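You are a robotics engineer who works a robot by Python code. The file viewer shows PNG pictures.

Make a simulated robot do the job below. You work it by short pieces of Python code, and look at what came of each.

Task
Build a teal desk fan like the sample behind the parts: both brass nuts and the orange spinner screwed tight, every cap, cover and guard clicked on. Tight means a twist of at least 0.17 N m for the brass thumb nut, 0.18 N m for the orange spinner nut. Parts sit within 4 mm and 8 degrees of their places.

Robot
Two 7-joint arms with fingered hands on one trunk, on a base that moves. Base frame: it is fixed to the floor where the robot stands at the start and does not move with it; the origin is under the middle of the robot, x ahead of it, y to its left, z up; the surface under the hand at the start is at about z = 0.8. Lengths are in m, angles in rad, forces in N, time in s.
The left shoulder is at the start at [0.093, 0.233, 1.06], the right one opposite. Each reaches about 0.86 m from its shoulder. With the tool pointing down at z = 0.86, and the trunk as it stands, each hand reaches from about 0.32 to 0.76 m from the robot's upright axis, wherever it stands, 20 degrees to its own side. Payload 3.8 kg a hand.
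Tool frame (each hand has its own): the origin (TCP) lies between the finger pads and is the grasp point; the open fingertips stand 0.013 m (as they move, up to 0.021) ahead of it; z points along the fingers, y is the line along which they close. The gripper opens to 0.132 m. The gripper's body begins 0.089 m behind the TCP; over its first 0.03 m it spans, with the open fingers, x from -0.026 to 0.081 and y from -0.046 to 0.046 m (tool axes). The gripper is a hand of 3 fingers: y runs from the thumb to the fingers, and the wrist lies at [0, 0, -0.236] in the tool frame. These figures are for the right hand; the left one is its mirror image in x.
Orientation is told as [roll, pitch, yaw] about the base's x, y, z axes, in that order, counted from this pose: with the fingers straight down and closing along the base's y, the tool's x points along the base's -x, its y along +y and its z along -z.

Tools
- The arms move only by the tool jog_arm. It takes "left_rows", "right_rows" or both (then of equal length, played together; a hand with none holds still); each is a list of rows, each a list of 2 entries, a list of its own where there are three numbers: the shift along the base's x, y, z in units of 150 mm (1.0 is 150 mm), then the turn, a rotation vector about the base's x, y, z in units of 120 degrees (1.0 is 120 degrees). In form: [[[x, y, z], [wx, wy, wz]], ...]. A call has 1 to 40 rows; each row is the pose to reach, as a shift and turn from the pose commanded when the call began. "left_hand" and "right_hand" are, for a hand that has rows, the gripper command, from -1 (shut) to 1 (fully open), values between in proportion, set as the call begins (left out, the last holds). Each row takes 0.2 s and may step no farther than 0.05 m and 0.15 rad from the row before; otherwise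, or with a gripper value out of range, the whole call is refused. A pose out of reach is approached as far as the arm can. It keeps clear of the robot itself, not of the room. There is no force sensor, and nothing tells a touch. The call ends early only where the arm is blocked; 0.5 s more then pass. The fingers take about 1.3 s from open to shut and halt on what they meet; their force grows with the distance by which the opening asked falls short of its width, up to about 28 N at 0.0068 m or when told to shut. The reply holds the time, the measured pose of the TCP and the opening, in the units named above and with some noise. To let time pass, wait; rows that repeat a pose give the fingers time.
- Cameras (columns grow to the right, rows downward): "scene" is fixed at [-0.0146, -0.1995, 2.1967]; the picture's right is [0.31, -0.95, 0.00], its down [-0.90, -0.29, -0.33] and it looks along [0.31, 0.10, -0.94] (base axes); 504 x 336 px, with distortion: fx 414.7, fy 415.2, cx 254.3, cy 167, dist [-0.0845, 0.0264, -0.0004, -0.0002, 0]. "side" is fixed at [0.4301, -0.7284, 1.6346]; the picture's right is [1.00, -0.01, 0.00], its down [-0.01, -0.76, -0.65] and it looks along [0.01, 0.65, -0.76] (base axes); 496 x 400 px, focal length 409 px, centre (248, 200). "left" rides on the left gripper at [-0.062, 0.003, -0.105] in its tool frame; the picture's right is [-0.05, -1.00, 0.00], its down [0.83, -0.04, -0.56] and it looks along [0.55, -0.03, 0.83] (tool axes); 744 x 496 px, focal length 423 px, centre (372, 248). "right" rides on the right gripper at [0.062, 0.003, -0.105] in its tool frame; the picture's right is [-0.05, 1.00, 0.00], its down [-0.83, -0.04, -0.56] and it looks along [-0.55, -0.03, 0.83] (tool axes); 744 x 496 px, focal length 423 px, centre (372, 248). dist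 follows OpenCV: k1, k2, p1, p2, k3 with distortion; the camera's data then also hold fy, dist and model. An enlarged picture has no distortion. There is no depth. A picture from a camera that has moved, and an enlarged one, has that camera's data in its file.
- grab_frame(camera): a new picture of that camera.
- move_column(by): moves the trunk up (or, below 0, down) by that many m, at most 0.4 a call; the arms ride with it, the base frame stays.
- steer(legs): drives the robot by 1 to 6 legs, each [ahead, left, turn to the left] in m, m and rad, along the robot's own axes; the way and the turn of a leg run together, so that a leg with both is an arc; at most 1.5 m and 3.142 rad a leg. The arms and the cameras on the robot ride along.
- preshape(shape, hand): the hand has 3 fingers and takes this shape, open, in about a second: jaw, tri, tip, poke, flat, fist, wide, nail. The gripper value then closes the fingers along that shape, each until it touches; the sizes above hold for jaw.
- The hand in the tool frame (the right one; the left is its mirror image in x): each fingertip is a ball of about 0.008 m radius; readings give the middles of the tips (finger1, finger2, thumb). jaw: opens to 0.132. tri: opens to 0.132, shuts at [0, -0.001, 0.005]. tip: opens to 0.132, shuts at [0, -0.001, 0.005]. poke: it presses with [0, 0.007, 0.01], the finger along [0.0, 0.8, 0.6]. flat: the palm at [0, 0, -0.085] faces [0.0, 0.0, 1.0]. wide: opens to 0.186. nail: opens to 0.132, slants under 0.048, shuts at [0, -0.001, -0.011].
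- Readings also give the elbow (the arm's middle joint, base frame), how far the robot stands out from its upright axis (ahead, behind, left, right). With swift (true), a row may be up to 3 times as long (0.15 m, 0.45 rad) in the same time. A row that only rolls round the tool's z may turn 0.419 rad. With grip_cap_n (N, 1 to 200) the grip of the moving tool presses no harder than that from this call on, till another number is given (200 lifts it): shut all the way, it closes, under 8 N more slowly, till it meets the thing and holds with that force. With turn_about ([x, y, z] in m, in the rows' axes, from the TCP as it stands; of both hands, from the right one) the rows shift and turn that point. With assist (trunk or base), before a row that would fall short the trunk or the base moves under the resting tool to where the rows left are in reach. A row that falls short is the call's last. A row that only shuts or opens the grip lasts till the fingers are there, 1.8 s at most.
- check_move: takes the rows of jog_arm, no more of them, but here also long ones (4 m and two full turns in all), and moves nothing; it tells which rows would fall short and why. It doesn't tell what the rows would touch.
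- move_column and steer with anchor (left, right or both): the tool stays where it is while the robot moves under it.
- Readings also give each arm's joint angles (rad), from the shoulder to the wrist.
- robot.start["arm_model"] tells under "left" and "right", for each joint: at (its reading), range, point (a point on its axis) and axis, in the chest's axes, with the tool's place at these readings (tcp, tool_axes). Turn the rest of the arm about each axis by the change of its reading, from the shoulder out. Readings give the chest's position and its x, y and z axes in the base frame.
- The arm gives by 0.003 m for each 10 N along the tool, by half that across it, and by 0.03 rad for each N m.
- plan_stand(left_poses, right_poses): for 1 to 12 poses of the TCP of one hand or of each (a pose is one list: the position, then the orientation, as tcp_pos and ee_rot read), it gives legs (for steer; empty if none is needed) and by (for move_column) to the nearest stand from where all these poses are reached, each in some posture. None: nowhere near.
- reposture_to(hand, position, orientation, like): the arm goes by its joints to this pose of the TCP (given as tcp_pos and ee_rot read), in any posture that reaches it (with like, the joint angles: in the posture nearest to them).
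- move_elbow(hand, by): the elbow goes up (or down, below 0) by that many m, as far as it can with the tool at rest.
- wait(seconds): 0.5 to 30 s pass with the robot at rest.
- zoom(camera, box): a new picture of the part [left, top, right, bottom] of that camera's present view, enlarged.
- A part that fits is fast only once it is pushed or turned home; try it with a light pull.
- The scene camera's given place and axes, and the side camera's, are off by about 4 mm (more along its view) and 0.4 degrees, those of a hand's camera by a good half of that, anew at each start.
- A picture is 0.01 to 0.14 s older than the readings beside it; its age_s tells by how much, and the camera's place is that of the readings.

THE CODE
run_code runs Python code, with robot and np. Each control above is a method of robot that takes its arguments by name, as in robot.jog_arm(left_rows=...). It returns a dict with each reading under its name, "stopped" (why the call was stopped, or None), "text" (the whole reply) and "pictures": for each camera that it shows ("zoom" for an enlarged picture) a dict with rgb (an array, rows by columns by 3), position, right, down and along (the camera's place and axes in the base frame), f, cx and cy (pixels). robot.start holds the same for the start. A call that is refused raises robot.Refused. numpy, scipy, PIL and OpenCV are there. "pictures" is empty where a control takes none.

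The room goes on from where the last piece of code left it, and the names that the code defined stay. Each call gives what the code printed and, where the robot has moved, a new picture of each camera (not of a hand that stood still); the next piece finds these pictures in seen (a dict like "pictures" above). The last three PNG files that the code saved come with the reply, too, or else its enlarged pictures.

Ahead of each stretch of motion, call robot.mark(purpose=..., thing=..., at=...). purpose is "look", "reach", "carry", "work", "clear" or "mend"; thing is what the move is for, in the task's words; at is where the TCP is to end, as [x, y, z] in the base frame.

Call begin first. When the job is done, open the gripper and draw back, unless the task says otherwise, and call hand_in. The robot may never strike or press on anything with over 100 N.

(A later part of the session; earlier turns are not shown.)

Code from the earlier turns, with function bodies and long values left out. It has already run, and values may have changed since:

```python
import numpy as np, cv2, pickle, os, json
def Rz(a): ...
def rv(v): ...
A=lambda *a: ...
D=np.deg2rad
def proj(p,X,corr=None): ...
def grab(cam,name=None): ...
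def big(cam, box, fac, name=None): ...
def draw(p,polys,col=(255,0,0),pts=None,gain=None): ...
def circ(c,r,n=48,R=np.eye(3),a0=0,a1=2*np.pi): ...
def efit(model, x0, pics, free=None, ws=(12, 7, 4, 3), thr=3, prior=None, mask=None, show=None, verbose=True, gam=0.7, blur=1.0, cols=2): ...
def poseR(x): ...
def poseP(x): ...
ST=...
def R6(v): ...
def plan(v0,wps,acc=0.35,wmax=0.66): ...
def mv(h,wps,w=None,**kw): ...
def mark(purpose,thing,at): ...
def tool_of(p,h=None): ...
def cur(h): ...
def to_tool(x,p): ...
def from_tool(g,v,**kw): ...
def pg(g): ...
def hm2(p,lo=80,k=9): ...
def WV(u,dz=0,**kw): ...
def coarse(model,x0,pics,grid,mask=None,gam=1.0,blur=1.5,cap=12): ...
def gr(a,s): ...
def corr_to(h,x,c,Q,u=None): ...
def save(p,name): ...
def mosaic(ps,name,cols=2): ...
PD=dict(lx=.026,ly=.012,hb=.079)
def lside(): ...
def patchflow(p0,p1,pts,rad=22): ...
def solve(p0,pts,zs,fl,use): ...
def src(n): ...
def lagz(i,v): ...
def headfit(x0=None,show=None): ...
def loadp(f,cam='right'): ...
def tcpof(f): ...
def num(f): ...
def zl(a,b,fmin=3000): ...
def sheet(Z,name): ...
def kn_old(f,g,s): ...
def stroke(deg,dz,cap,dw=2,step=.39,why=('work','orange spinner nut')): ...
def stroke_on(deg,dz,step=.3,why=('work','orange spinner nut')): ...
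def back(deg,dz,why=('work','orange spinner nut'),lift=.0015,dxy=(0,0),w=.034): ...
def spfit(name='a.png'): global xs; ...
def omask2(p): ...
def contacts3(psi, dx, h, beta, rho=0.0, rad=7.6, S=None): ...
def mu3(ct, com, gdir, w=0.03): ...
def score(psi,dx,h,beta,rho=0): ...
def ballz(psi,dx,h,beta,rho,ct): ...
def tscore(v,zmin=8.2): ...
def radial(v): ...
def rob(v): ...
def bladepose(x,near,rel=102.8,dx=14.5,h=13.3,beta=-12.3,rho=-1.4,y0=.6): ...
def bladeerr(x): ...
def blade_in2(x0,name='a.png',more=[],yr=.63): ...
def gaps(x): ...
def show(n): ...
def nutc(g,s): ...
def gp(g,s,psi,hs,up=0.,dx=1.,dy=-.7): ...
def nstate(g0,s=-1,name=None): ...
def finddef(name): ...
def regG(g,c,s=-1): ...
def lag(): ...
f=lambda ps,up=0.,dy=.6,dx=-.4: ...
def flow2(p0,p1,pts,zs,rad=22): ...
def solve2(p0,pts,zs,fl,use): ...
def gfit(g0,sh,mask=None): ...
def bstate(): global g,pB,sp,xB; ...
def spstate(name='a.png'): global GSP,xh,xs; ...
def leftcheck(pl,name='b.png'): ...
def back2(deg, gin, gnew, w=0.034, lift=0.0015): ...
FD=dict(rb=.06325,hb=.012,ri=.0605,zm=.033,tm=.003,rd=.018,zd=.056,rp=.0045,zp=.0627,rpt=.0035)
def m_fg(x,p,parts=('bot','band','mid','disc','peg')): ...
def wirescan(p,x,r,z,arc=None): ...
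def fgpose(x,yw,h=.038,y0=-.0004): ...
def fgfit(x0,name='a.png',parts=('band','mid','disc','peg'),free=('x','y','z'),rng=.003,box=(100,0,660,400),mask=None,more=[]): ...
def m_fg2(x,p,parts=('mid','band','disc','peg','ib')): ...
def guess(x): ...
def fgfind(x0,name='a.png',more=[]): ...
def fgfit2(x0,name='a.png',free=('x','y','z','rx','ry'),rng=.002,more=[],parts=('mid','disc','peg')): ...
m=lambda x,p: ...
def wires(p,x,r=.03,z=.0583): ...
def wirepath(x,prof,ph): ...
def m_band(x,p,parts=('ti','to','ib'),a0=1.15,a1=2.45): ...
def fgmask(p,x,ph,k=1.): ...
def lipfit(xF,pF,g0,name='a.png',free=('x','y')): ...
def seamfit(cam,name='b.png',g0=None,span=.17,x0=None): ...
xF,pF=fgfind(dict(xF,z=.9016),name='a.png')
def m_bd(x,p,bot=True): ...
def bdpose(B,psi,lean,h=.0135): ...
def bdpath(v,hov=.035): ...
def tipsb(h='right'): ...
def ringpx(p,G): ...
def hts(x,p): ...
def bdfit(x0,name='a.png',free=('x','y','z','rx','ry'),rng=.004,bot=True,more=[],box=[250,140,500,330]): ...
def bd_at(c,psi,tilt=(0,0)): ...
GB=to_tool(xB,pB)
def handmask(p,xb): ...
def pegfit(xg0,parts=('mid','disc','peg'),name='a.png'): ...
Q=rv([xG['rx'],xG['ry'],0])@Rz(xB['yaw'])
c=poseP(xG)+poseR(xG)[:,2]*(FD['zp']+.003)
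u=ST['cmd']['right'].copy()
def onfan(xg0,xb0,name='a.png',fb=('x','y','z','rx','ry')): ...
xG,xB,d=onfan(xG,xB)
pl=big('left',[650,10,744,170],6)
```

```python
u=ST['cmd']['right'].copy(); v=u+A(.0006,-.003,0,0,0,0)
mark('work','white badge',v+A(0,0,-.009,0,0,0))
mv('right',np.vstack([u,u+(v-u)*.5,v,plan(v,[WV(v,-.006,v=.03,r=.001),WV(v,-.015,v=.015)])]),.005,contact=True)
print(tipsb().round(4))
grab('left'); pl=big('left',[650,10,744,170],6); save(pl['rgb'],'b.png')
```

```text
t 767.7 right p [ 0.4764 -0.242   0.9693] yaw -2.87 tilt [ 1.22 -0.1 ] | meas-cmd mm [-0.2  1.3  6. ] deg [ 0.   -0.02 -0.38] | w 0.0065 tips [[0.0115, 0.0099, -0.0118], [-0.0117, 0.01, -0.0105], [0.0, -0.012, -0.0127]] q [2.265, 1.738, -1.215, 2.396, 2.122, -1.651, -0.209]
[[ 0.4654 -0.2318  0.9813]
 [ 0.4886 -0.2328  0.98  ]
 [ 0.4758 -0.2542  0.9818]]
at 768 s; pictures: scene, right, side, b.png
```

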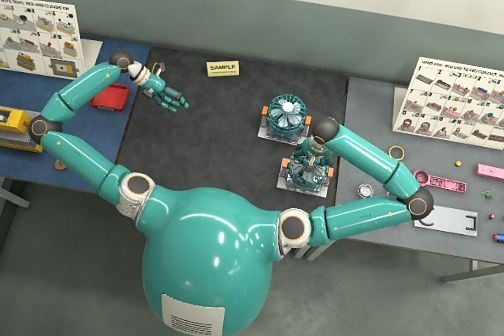

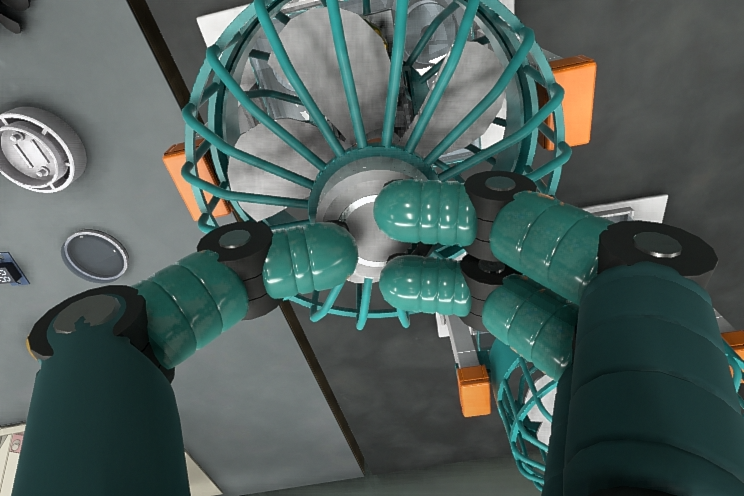

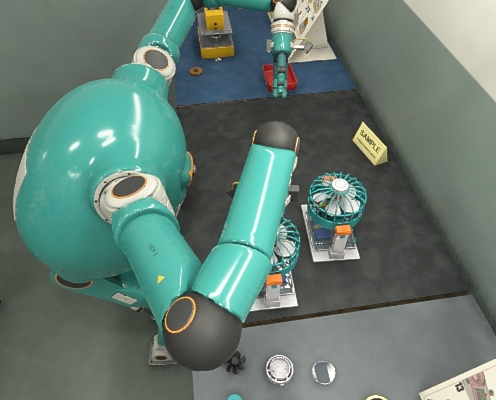

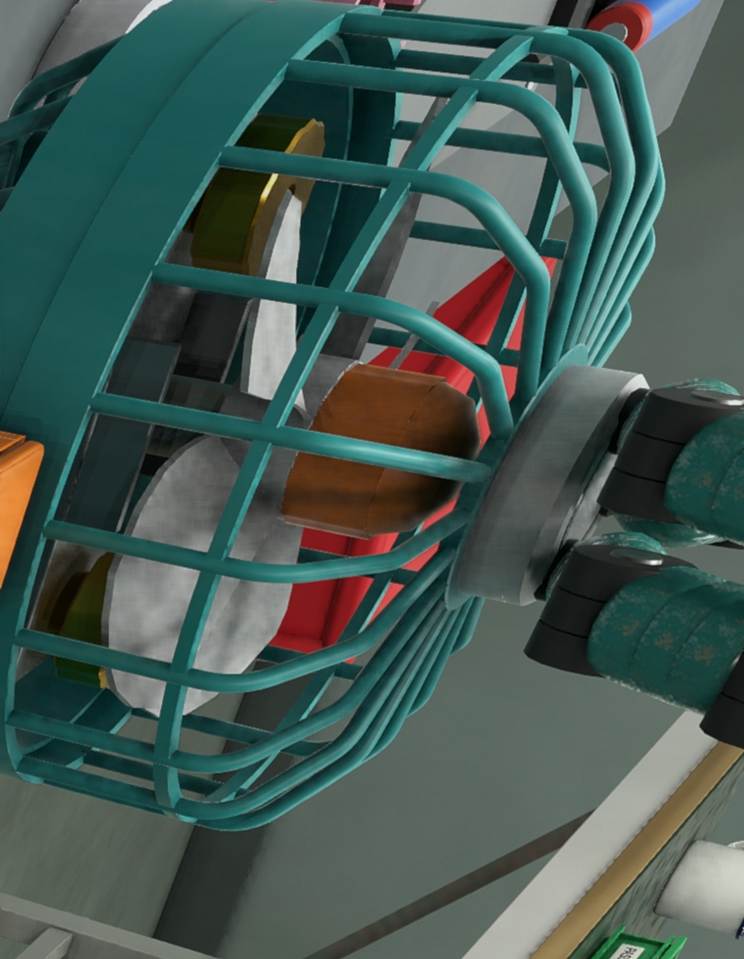

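```python
u=ST['cmd']['right'].copy(); v=u+A(0,.0018,.0095,0,0,0)
mv('right',[WV(u,.006,v=.03,r=.001),WV(v,v=.03)]); ST['con']['right']=False
w=np.r_[0,0,0,u[3],D(1.6),u[5]]; w[:3]=A(.4764,-.2407,.9618+.0090)-R6(w)@A(0,.0,-.0115)
mark('reach','white badge',w); top=w+A(0,0,v[2]-w[2],0,0,0); print(v,w)
mv('right',np.vstack([v,v,top,plan(top,[WV(w,v=.035)])]),.044,contact=True)
xG,xB,d=onfan(xG,dict(xB,z=xB['z']-.002))
grab('left'); pl=big('left',[650,10,744,170],6); save(pl['rgb'],'b.png')
```

```text
t 768.8 right p [ 0.4765 -0.2413  0.9729] yaw -2.85 tilt [1.2  0.25] | meas-cmd mm [-0.3  0.4  0.4] deg [ 0.08 -0.2  -0.13] | w 0.0035 tips [[0.0121, 0.0106, -0.0106], [-0.012, 0.0111, -0.0102], [-0.0003, -0.0117, -0.0091]] q [2.272, 1.73, -1.208, 2.388, 2.133, -1.663, -0.204]
[ 0.4766 -0.2414  0.9728 -0.0501  0.0217  0.0049] [ 0.4763 -0.2404  0.9593 -0.0501  0.0279  0.0049]
t 770.7 right p [ 0.4755 -0.2418  0.9607] yaw -2.81 tilt [1.63 0.24] | meas-cmd mm [-0.8 -1.4  1.4] deg [ 0.06  0.03 -0.04] | w 0.0428 tips [[0.0119, 0.03, -0.0106], [-0.0119, 0.03, -0.0109], [0.0005, -0.0313, -0.0117]] q [2.239, 1.742, -1.218, 2.414, 2.107, -1.625, -0.209]
{'x': 0.47603, 'y': -0.24092, 'z': 0.90213, 'yaw': -0.03581, 'rx': -0.00209, 'ry': -0.00556} med res 0.43 px, inl 0.88 n 66 sd [0.07 0.05 0.06 1.51 1.35]
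badge bottom - disc top mm [-0.02 -0.19  0.92] tilt badge [-0.05 -1.21] guard [-0.12 -0.32]
in hand mm [-0.08  0.9  -2.48] axis tilt deg [1.53 1.6 ] x-axis [-0.9984  0.0507 -0.0253]
tips (r,h): [(31.2, 9.2), (31.3, 8.9), (32.4, 8.3)]
at 771 s; pictures: scene, right, side, a.png, b.png
```

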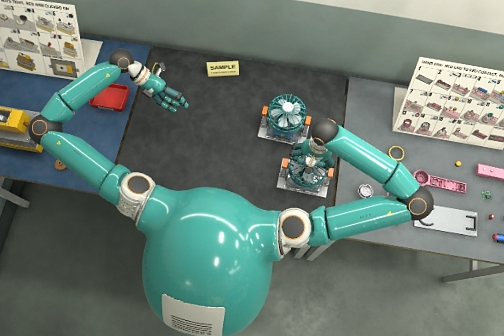

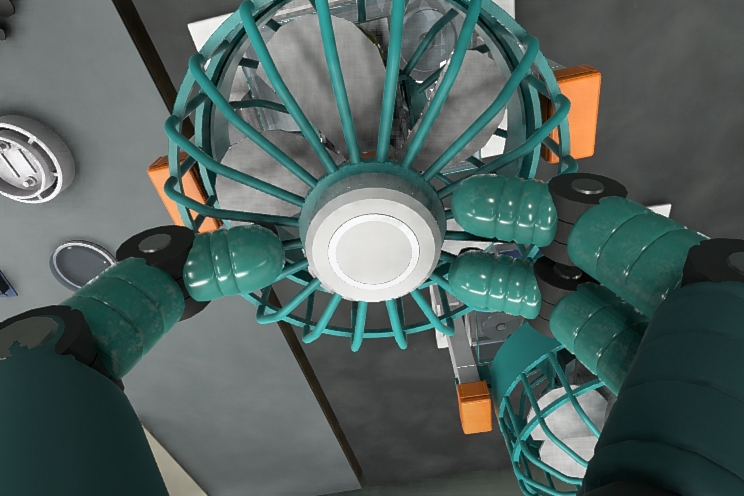

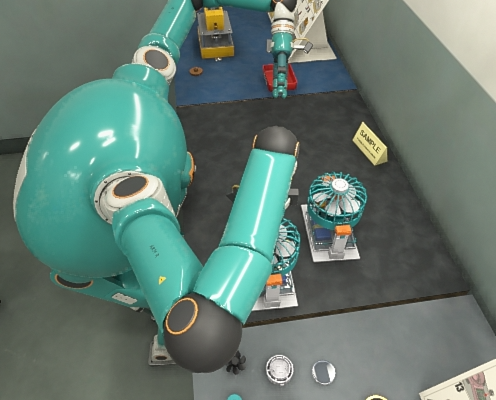

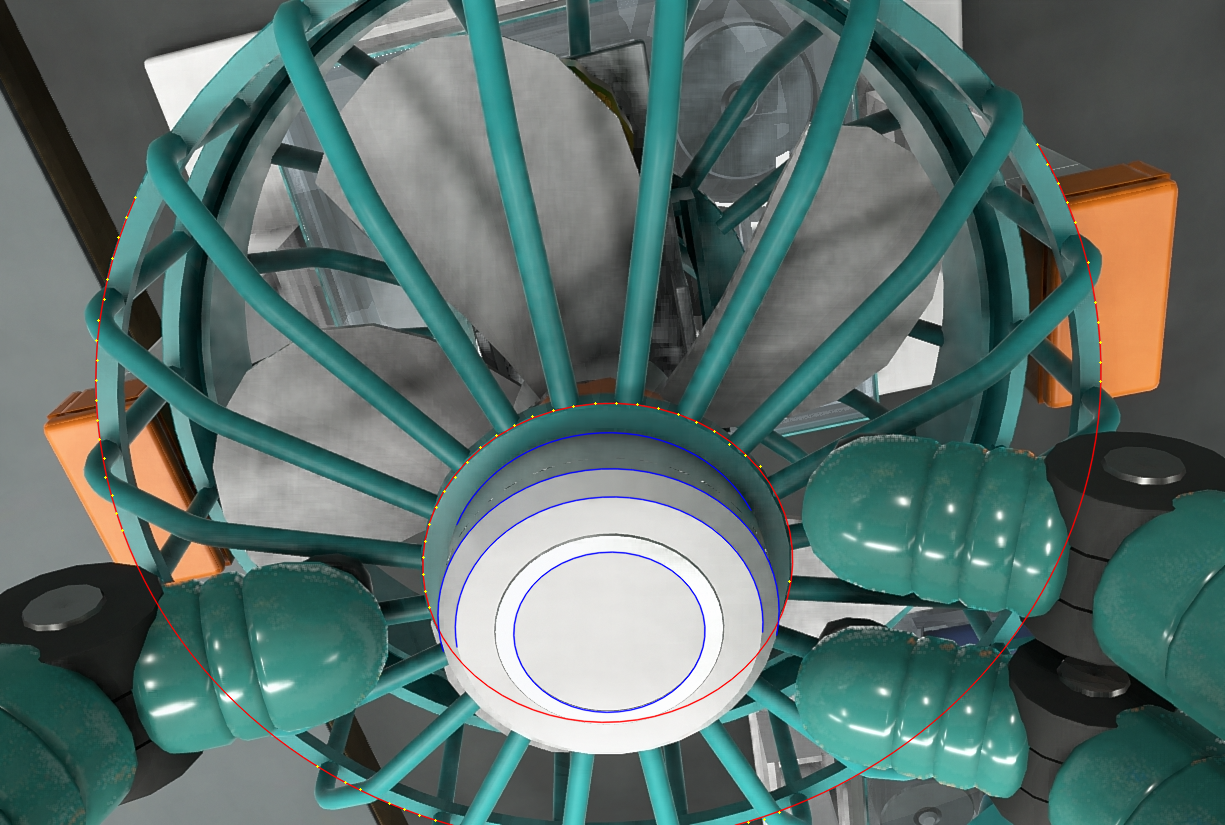

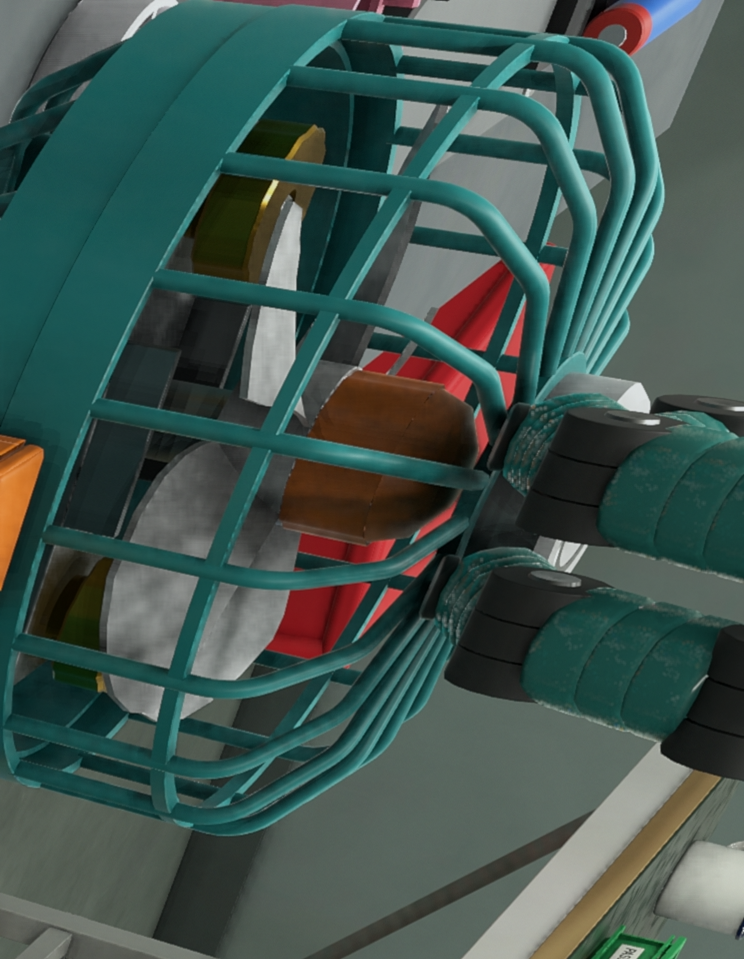

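```python
grab('left'); pl0=big('left',[490,0,744,170],5)
u=ST['cmd']['right'].copy()+A(0,0,.0006,0,0,0); mark('work','white badge',u+A(0,0,.008,0,0,0))
mv('right',np.tile(u,(3,1)),0,grip_cap_n=12,contact=True)
mv('right',[WV(u,.0075,v=.015)],contact=True)
grab('left'); pl1=big('left',[490,0,744,170],5)
def shiftpx(a,b,box):
    l,t,r,bb=box; ga=cv2.cvtColor(a['rgb'],cv2.COLOR_RGB2GRAY).astype(np.float32)[t:bb,l:r]; gb=cv2.cvtColor(b['rgb'],cv2.COLOR_RGB2GRAY).astype(np.float32)[t:bb,l:r]
    M=np.eye(2,3,dtype=np.float32); s,_=cv2.phaseCorrelate(ga,gb,cv2.createHanningWindow(ga.shape[::-1],cv2.CV_32F)); M[:,2]=s
    try: _,M=cv2.findTransformECC(ga,gb,M,cv2.MOTION_TRANSLATION,(3,100,1e-5),None,3)
    except Exception: pass
    return M[:,2].round(1)
mosaic([pl0['rgb'],pl1['rgb']],'b.png',1)
xG,xB,d=onfan(dict(xG,z=xG['z']+.003),dict(xB,z=xB['z']+.004))
```

```text
t 771.8 right p [ 0.4751 -0.2403  0.9607] yaw -2.83 tilt [1.57 0.37] | meas-cmd mm [-1.2  0.   0.8] deg [ 0.04 -0.03  0.08] | w 0.0295 tips [[0.0112, 0.021, -0.0114], [-0.0119, 0.0226, -0.0107], [-0.0002, -0.0264, -0.0123]] q [2.241, 1.735, -1.216, 2.41, 2.107, -1.627, -0.204]
t 772.9 right p [ 0.4757 -0.2409  0.9663] yaw -2.76 tilt [1.58 0.39] | meas-cmd mm [-0.7 -0.5 -1.1] deg [ 0.11 -0.02  0.11] | w 0.0268 tips [[0.0116, 0.0213, -0.01], [-0.0125, 0.021, -0.0097], [0.0001, -0.0247, -0.0114]] q [2.248, 1.738, -1.206, 2.4, 2.122, -1.641, -0.208]
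{'x': 0.47598, 'y': -0.24103, 'z': 0.90591, 'yaw': -0.03581, 'rx': 0.00236, 'ry': -0.00651} med res 0.56 px, inl 0.78 n 50 sd [0.08 0.06 0.08 2.03 1.53]
badge bottom - disc top mm [ 0.67 -0.22  1.33] tilt badge [ 0.25 -0.22] guard [ 0.14 -0.37]
in hand mm [-0.6  -0.48 -1.12] axis tilt deg [0.68 1.29] x-axis [-0.9987  0.0494 -0.0107]
tips (r,h): [(24.7, 9.5), (24.4, 8.9), (24.5, 9.7)]
at 773 s; pictures: scene, right, side, b.png, a.png
```

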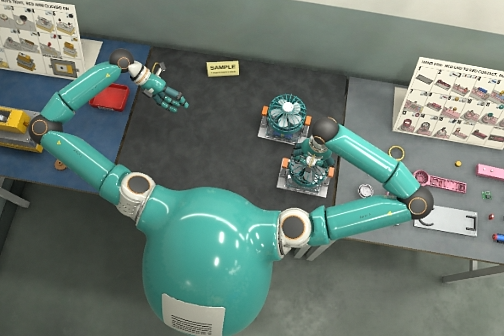

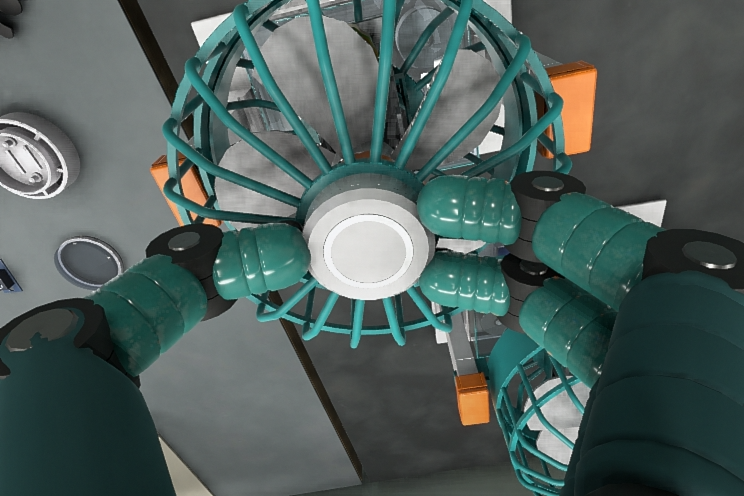

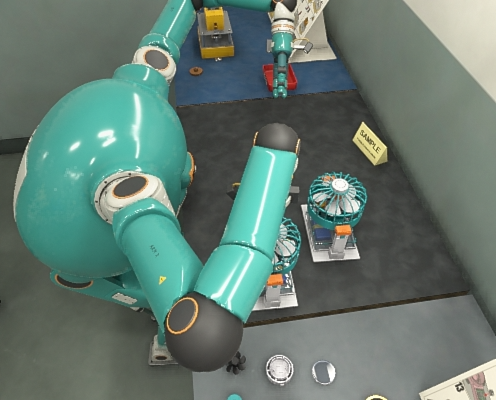

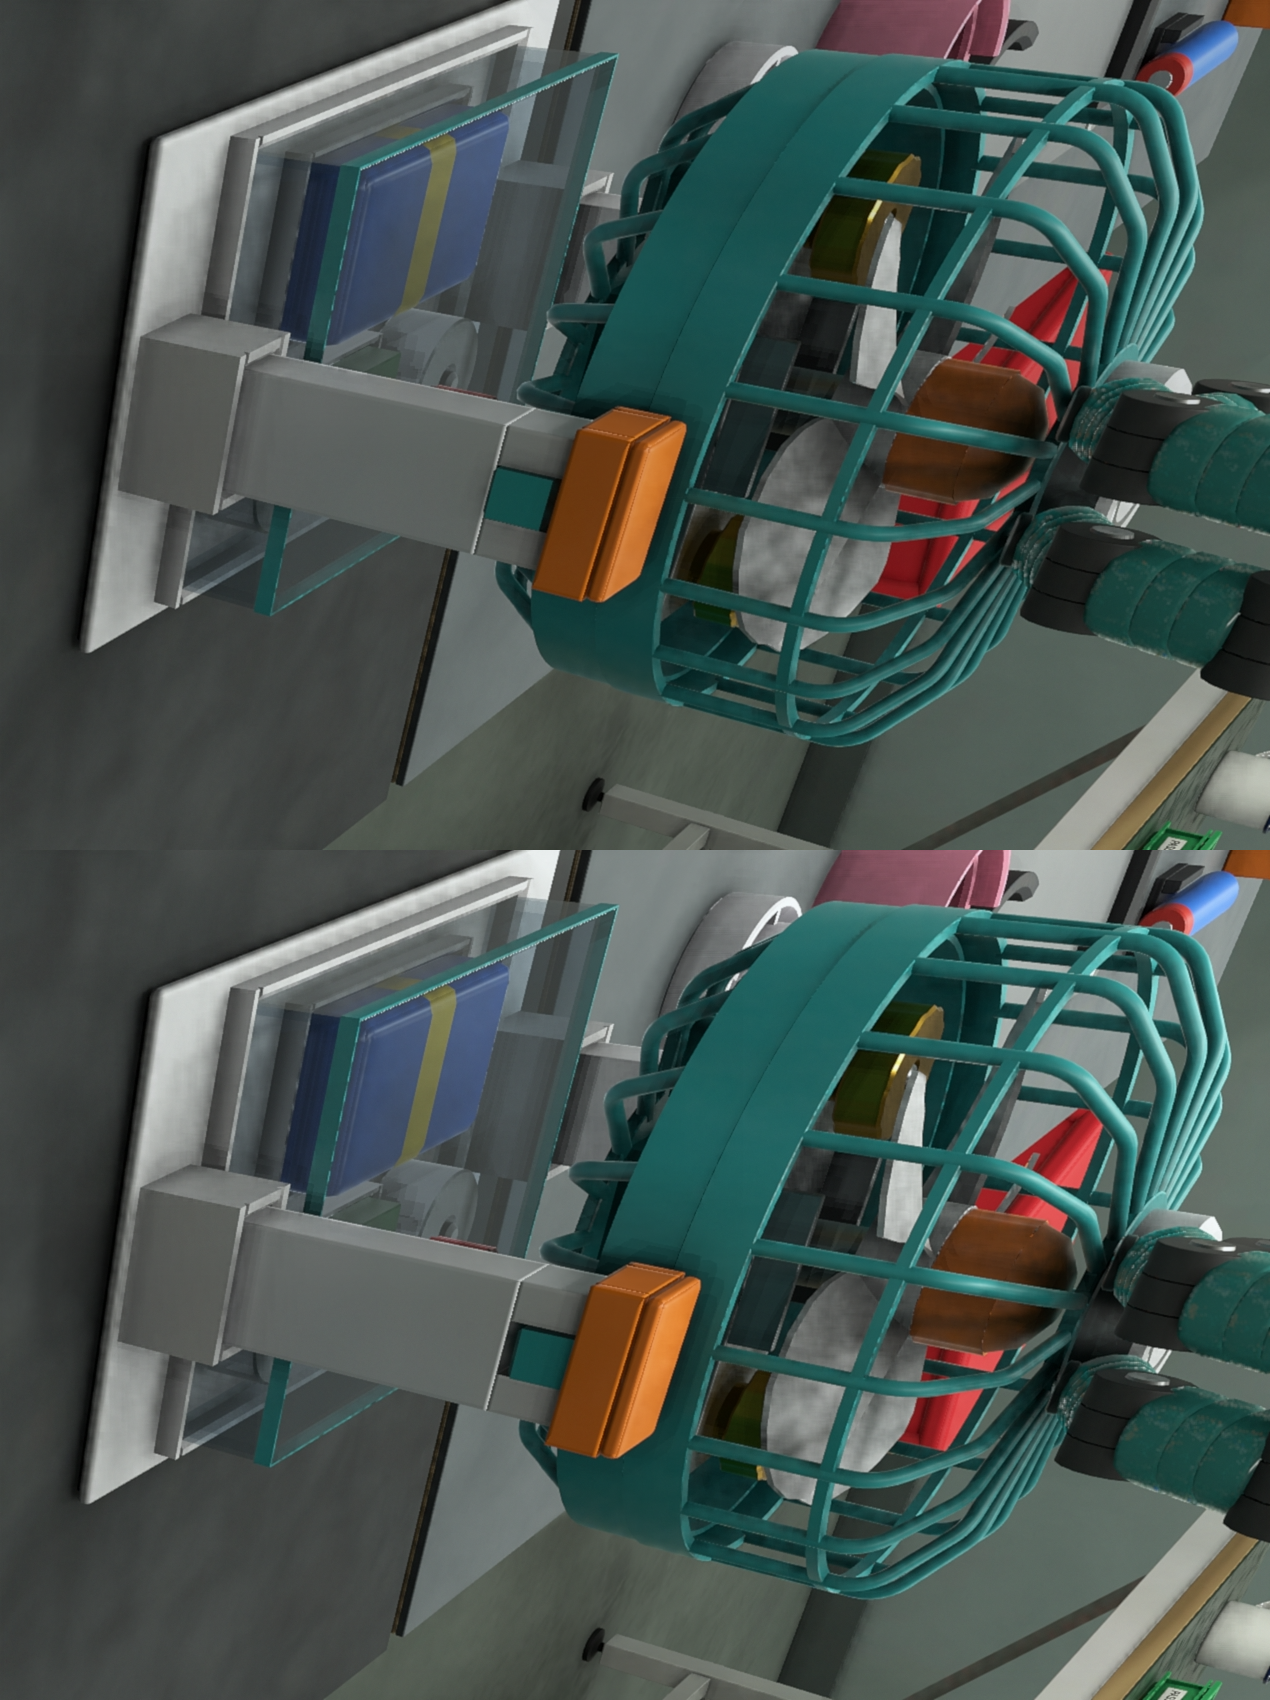

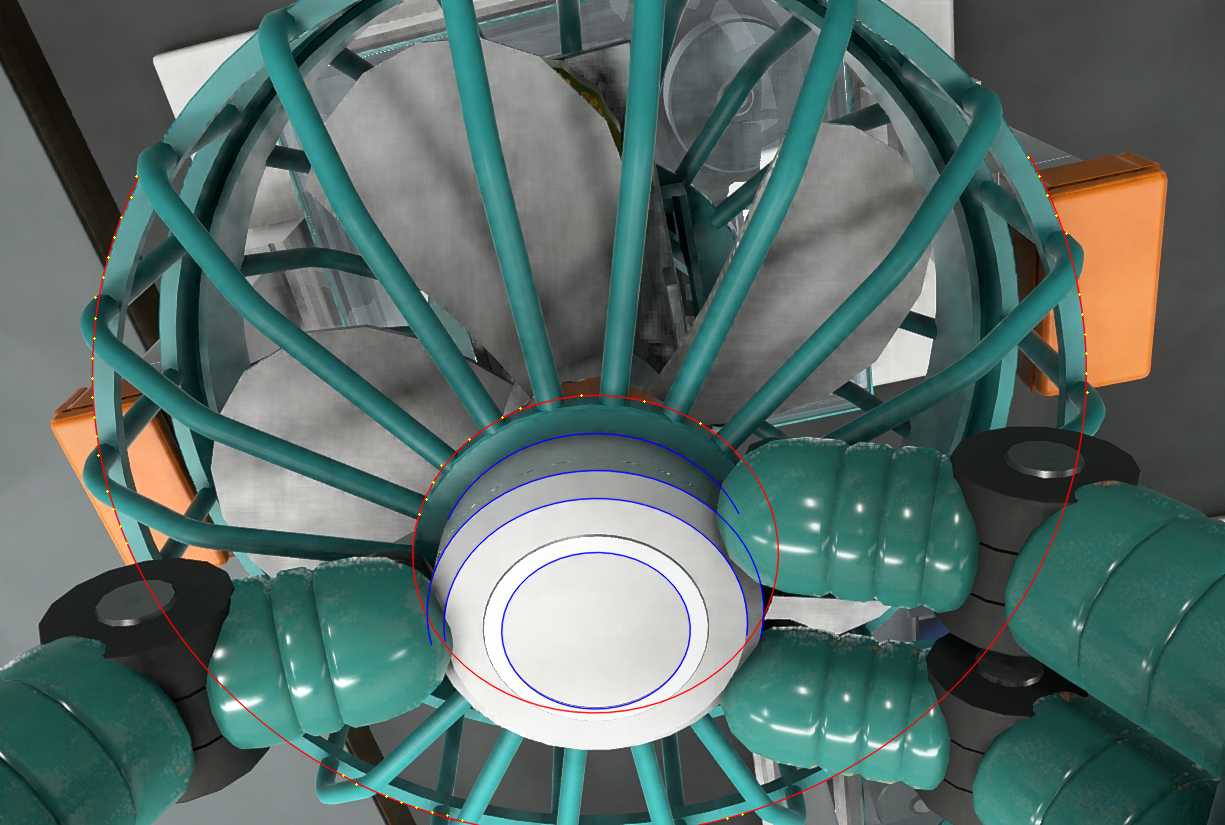

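```python
for nm,b in dict(base=(70,120,250,330),socket=(130,320,245,500),post=(440,400,545,570),cap=(560,400,690,610),band=(600,100,800,400),farsock=(560,160,625,200)).items(): print(nm,shiftpx(pl0,pl1,b))
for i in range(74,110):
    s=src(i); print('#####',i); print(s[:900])
```

```text
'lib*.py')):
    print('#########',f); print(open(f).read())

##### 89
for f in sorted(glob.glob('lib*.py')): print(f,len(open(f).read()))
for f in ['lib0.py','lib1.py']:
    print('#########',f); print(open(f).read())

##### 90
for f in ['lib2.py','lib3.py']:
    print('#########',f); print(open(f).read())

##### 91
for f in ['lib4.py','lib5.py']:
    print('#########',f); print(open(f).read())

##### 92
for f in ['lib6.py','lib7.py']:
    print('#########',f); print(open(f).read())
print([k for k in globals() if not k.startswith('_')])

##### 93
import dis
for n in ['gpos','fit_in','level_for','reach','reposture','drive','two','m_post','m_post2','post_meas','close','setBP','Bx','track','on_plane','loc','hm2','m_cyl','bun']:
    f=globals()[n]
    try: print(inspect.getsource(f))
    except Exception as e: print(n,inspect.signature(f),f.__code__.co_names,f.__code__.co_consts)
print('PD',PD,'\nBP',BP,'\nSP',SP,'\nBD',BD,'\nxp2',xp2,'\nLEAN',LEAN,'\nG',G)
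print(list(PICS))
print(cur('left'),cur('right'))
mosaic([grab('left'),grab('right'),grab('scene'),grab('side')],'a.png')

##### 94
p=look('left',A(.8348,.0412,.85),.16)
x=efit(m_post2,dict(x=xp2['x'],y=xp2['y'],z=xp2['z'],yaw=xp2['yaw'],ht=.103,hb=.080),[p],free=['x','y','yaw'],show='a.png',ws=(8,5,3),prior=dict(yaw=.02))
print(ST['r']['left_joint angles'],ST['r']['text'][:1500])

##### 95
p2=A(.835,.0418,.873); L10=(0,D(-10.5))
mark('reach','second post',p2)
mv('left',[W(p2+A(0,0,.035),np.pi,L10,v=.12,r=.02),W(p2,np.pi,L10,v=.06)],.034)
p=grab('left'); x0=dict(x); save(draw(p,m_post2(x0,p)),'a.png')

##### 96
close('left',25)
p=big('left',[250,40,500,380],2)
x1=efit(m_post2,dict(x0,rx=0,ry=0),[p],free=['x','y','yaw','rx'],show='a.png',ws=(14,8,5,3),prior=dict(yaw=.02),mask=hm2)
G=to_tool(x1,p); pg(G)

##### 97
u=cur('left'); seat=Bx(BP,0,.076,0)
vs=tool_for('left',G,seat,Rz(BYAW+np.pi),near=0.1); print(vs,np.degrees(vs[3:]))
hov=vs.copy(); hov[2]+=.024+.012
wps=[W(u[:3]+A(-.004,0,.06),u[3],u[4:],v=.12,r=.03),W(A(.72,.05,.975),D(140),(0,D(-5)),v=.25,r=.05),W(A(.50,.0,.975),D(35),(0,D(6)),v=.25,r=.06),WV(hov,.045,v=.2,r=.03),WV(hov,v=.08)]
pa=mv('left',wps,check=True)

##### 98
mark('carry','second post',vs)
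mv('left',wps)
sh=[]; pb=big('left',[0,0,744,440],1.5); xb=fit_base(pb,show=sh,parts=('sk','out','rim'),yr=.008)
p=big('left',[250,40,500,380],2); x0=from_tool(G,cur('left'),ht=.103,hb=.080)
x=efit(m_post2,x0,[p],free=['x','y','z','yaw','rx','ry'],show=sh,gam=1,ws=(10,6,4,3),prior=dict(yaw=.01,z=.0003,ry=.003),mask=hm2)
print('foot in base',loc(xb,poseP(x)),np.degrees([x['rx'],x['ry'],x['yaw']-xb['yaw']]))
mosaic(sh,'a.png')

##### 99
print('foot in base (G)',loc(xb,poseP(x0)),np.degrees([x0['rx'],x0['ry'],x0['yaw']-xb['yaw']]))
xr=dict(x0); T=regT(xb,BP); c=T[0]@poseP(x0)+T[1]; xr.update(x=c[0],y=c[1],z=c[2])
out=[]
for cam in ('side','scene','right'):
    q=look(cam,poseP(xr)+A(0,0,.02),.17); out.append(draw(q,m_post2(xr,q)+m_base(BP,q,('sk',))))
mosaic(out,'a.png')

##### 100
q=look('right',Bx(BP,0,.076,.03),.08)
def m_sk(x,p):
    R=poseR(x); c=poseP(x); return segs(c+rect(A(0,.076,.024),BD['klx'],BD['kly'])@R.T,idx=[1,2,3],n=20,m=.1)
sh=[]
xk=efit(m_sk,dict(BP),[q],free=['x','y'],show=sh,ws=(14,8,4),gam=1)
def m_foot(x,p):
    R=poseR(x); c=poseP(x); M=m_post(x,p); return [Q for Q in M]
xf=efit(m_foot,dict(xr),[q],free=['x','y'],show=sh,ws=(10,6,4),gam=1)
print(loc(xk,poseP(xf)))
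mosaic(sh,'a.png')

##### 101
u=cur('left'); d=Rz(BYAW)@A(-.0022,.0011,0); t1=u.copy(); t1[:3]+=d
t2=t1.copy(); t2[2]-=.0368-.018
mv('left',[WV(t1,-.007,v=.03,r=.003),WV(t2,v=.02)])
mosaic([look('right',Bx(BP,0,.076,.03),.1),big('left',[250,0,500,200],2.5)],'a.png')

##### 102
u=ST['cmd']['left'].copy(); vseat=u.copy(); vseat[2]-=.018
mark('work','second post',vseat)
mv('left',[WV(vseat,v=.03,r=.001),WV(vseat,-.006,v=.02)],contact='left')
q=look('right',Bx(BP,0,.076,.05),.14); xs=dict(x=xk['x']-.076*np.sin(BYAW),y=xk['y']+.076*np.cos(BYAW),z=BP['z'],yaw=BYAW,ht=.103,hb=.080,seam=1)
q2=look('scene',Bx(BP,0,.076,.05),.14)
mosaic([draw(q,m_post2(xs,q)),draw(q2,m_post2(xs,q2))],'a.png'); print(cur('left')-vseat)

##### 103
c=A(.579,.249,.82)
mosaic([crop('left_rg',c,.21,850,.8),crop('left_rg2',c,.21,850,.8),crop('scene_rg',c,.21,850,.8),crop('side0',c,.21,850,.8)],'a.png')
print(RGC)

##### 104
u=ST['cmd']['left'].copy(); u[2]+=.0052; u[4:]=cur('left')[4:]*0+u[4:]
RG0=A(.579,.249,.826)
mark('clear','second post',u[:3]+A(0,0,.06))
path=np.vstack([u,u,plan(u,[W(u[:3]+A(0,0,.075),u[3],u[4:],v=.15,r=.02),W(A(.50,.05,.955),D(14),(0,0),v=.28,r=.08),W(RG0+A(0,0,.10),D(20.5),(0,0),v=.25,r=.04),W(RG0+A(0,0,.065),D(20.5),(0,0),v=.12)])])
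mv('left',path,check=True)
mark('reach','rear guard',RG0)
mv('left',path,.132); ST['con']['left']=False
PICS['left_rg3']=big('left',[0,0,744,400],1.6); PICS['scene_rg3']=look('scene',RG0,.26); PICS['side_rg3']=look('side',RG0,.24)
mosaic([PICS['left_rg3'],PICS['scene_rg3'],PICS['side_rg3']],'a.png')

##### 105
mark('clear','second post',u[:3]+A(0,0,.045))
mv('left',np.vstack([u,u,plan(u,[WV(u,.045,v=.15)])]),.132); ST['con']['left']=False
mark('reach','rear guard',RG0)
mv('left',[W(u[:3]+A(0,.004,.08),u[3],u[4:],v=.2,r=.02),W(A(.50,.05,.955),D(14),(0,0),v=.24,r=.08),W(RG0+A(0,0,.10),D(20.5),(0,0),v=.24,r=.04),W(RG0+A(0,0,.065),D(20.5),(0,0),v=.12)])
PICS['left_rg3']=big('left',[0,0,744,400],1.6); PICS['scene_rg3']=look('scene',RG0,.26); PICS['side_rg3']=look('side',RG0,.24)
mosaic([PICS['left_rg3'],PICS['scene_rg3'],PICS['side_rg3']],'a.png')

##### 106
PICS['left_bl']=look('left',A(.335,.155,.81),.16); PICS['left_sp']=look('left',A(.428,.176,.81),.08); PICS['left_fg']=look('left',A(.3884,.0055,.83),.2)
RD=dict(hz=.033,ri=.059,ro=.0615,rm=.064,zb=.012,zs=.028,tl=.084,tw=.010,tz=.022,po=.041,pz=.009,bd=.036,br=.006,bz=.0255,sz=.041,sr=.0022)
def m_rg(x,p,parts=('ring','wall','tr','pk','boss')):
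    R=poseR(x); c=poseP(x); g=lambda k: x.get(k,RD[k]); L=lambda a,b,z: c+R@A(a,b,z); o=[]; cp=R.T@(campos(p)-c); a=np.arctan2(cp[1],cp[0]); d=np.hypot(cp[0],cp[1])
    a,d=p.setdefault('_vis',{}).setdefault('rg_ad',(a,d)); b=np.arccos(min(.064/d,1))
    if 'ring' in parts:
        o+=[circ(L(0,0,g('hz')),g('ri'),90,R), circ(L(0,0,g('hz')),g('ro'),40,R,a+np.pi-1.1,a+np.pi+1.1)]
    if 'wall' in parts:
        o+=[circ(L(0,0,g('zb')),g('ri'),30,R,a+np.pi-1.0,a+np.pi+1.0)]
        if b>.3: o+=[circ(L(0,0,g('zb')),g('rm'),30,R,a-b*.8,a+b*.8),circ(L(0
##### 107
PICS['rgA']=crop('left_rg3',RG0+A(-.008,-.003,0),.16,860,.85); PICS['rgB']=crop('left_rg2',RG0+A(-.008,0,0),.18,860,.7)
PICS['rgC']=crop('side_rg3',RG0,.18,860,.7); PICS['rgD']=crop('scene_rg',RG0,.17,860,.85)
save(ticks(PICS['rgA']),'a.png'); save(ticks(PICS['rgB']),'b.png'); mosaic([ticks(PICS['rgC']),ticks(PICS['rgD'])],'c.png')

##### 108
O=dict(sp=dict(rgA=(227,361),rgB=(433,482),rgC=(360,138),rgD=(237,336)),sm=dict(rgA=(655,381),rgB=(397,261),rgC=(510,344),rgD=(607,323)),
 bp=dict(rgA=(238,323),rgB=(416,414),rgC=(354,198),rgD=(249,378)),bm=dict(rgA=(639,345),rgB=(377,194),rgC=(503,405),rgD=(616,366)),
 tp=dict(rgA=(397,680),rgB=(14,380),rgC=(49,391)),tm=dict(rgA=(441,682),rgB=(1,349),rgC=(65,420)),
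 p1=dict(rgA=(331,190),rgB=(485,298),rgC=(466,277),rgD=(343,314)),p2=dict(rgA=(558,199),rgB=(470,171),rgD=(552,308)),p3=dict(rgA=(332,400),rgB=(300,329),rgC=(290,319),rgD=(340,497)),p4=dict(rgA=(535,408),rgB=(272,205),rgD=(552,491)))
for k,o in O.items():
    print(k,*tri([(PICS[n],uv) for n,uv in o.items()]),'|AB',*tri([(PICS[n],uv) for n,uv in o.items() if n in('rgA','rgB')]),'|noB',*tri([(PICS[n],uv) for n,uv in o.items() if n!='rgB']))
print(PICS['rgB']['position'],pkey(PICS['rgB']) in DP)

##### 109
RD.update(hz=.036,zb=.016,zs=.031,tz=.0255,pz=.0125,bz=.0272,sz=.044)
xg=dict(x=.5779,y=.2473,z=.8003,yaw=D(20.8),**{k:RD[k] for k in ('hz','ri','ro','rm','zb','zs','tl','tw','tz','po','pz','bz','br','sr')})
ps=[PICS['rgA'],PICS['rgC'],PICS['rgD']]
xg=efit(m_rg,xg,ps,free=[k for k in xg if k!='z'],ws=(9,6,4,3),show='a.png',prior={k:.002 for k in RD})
at 773 s; pictures: none, as the robot has not moved
```

```python
for nm,b in dict(base=(70,120,250,330),socket=(130,320,230,500),post=(440,400,545,570),cap=(560,400,690,610),band=(600,100,800,400),farsock=(560,160,625,200)).items(): print(nm,shiftpx(pl0,pl1,b))
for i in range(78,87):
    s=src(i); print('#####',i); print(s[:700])
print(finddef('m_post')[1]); print(PD)
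```

```text
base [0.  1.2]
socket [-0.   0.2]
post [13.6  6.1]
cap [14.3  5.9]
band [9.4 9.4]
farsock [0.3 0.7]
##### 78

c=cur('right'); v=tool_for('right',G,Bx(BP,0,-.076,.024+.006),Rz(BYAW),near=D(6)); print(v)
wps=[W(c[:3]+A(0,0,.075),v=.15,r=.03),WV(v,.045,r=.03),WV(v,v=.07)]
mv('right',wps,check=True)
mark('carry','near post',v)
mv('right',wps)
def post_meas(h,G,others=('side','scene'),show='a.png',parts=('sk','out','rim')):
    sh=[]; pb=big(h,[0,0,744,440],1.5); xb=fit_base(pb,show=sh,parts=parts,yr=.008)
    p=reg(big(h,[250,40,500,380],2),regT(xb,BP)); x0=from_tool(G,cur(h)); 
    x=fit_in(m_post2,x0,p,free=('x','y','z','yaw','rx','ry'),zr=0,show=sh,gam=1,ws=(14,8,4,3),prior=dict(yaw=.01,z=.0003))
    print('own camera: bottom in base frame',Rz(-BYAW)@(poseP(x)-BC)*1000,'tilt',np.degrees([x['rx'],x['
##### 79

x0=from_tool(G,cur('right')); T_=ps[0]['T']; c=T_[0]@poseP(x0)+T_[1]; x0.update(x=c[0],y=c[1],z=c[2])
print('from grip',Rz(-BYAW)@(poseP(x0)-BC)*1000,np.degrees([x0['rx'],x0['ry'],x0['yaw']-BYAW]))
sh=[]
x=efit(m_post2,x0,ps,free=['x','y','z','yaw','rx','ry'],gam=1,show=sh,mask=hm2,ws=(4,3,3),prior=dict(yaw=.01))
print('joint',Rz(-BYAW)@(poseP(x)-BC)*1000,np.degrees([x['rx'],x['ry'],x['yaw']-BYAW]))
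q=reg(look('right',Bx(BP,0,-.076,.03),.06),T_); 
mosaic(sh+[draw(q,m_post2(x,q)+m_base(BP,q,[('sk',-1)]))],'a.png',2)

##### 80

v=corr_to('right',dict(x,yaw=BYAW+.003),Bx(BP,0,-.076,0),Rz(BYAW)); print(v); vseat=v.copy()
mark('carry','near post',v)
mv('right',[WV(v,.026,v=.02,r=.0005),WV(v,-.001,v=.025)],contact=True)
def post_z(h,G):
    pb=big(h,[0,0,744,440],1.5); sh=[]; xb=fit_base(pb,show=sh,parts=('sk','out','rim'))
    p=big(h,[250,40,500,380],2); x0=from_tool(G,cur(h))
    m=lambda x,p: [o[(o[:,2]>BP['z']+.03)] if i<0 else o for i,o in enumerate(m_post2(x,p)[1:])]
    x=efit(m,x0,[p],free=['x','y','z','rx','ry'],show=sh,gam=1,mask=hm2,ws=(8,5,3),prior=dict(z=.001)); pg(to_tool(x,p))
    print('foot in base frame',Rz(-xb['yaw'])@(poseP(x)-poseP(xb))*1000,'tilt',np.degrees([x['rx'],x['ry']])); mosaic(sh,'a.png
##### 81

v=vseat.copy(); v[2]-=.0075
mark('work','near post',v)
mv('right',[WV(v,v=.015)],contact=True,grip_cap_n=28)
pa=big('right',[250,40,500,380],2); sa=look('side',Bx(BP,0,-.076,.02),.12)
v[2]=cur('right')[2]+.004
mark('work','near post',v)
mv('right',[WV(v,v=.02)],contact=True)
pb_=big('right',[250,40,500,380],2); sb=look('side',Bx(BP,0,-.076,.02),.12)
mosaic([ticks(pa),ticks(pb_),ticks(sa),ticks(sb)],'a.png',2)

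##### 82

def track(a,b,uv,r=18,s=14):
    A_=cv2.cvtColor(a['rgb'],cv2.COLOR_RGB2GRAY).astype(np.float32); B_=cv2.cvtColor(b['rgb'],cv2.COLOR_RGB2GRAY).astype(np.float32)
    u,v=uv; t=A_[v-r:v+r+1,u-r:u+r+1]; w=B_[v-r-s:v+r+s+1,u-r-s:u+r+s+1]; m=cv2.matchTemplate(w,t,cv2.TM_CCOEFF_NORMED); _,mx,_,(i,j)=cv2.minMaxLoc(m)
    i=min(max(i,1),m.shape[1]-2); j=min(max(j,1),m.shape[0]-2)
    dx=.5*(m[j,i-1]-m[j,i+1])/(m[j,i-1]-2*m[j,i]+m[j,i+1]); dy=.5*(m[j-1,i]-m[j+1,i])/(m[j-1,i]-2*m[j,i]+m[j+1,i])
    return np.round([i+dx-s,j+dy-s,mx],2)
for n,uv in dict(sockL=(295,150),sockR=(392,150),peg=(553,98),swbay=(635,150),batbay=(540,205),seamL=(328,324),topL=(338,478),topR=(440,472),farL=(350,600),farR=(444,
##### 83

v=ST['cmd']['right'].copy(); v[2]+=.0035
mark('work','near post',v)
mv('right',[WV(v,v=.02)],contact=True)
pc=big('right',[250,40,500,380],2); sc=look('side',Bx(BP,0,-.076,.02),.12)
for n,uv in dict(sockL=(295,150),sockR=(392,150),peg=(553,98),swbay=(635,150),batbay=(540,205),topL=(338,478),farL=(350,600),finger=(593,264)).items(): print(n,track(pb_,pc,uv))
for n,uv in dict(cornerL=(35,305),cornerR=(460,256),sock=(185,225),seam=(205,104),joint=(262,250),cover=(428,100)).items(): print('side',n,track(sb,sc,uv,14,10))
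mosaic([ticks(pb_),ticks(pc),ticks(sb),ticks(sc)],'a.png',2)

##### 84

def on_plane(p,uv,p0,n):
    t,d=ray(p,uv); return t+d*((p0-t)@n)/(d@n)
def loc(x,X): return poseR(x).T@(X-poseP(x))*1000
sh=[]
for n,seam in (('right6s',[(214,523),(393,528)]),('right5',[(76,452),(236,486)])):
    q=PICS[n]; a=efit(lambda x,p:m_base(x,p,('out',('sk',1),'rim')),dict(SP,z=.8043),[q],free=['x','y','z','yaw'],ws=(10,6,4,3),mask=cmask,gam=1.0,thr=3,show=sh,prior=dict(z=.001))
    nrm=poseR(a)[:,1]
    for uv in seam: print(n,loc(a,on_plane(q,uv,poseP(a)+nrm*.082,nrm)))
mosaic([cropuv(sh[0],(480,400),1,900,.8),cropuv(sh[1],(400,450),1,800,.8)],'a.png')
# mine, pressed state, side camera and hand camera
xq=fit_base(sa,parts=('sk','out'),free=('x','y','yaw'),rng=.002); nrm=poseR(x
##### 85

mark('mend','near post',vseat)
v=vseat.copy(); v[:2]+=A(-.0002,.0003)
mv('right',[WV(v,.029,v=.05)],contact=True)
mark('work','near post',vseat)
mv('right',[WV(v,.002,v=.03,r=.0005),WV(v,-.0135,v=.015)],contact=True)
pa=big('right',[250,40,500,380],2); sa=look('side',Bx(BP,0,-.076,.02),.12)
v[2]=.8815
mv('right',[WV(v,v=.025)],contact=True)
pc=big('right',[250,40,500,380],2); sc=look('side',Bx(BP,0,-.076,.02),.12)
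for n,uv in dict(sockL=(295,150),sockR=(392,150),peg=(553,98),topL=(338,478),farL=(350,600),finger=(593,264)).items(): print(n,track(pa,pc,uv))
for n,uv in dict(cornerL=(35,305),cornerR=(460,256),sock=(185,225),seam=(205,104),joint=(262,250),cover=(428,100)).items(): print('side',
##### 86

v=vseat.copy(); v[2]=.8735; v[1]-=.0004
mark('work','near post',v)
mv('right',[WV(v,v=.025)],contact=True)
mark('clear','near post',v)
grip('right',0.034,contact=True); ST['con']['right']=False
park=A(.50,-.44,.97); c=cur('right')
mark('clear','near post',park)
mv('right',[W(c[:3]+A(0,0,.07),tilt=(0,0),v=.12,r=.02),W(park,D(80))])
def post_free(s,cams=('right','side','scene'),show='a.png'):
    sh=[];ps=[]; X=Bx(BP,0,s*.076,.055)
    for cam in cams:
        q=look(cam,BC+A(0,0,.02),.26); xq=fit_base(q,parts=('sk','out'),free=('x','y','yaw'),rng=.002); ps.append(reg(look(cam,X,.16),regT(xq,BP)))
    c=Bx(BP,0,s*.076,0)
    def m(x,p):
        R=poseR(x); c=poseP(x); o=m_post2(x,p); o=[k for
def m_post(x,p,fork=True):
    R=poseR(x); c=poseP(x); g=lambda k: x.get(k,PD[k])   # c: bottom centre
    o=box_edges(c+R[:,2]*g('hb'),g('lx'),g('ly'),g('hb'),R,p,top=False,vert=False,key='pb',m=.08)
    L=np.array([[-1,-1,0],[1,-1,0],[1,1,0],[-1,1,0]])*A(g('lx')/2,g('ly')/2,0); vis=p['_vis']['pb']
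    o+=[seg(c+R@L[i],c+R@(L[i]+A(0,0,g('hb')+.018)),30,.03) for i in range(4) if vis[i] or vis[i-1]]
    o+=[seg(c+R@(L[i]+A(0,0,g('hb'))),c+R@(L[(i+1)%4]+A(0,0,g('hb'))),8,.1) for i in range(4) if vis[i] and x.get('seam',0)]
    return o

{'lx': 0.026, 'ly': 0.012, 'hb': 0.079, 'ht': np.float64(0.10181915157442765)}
at 773 s; pictures: none, as the robot has not moved
```

```python
u=ST['cmd']['right'].copy(); v=u.copy(); v[2]=.9555
mark('work','white badge',v)
mv('right',[WV(v,v=.02)],contact=True)
grab('left'); pl2=big('left',[490,0,744,170],5)
BX=dict(base=(70,120,250,330),socket=(130,320,230,500),post=(440,400,545,570),cap=(560,400,690,610),guard=(800,90,950,160),farsock=(560,160,625,200))
for nm,b in BX.items(): print(nm,shiftpx(pl0,pl2,b))
save(pl2['rgb'],'b.png')
```

```text
t 773.9 right p [ 0.4755 -0.2402  0.9595] yaw -2.94 tilt [1.79 0.12] | meas-cmd mm [-0.8  0.2  4. ] deg [-0.07  0.19 -0.16] | w 0.0279 tips [[0.0118, 0.0212, -0.0111], [-0.0119, 0.021, -0.0118], [-0.0001, -0.0237, -0.0136]] q [2.231, 1.742, -1.211, 2.414, 2.103, -1.62, -0.208]
base [ 0.6 -1.1]
socket [ 0.  -0.6]
post [1.5 0.1]
cap [ 1.8 -0.9]
guard [-2.7 -3.9]
farsock [ 0.2 -1. ]
at 774 s; pictures: scene, right, side, b.png
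```

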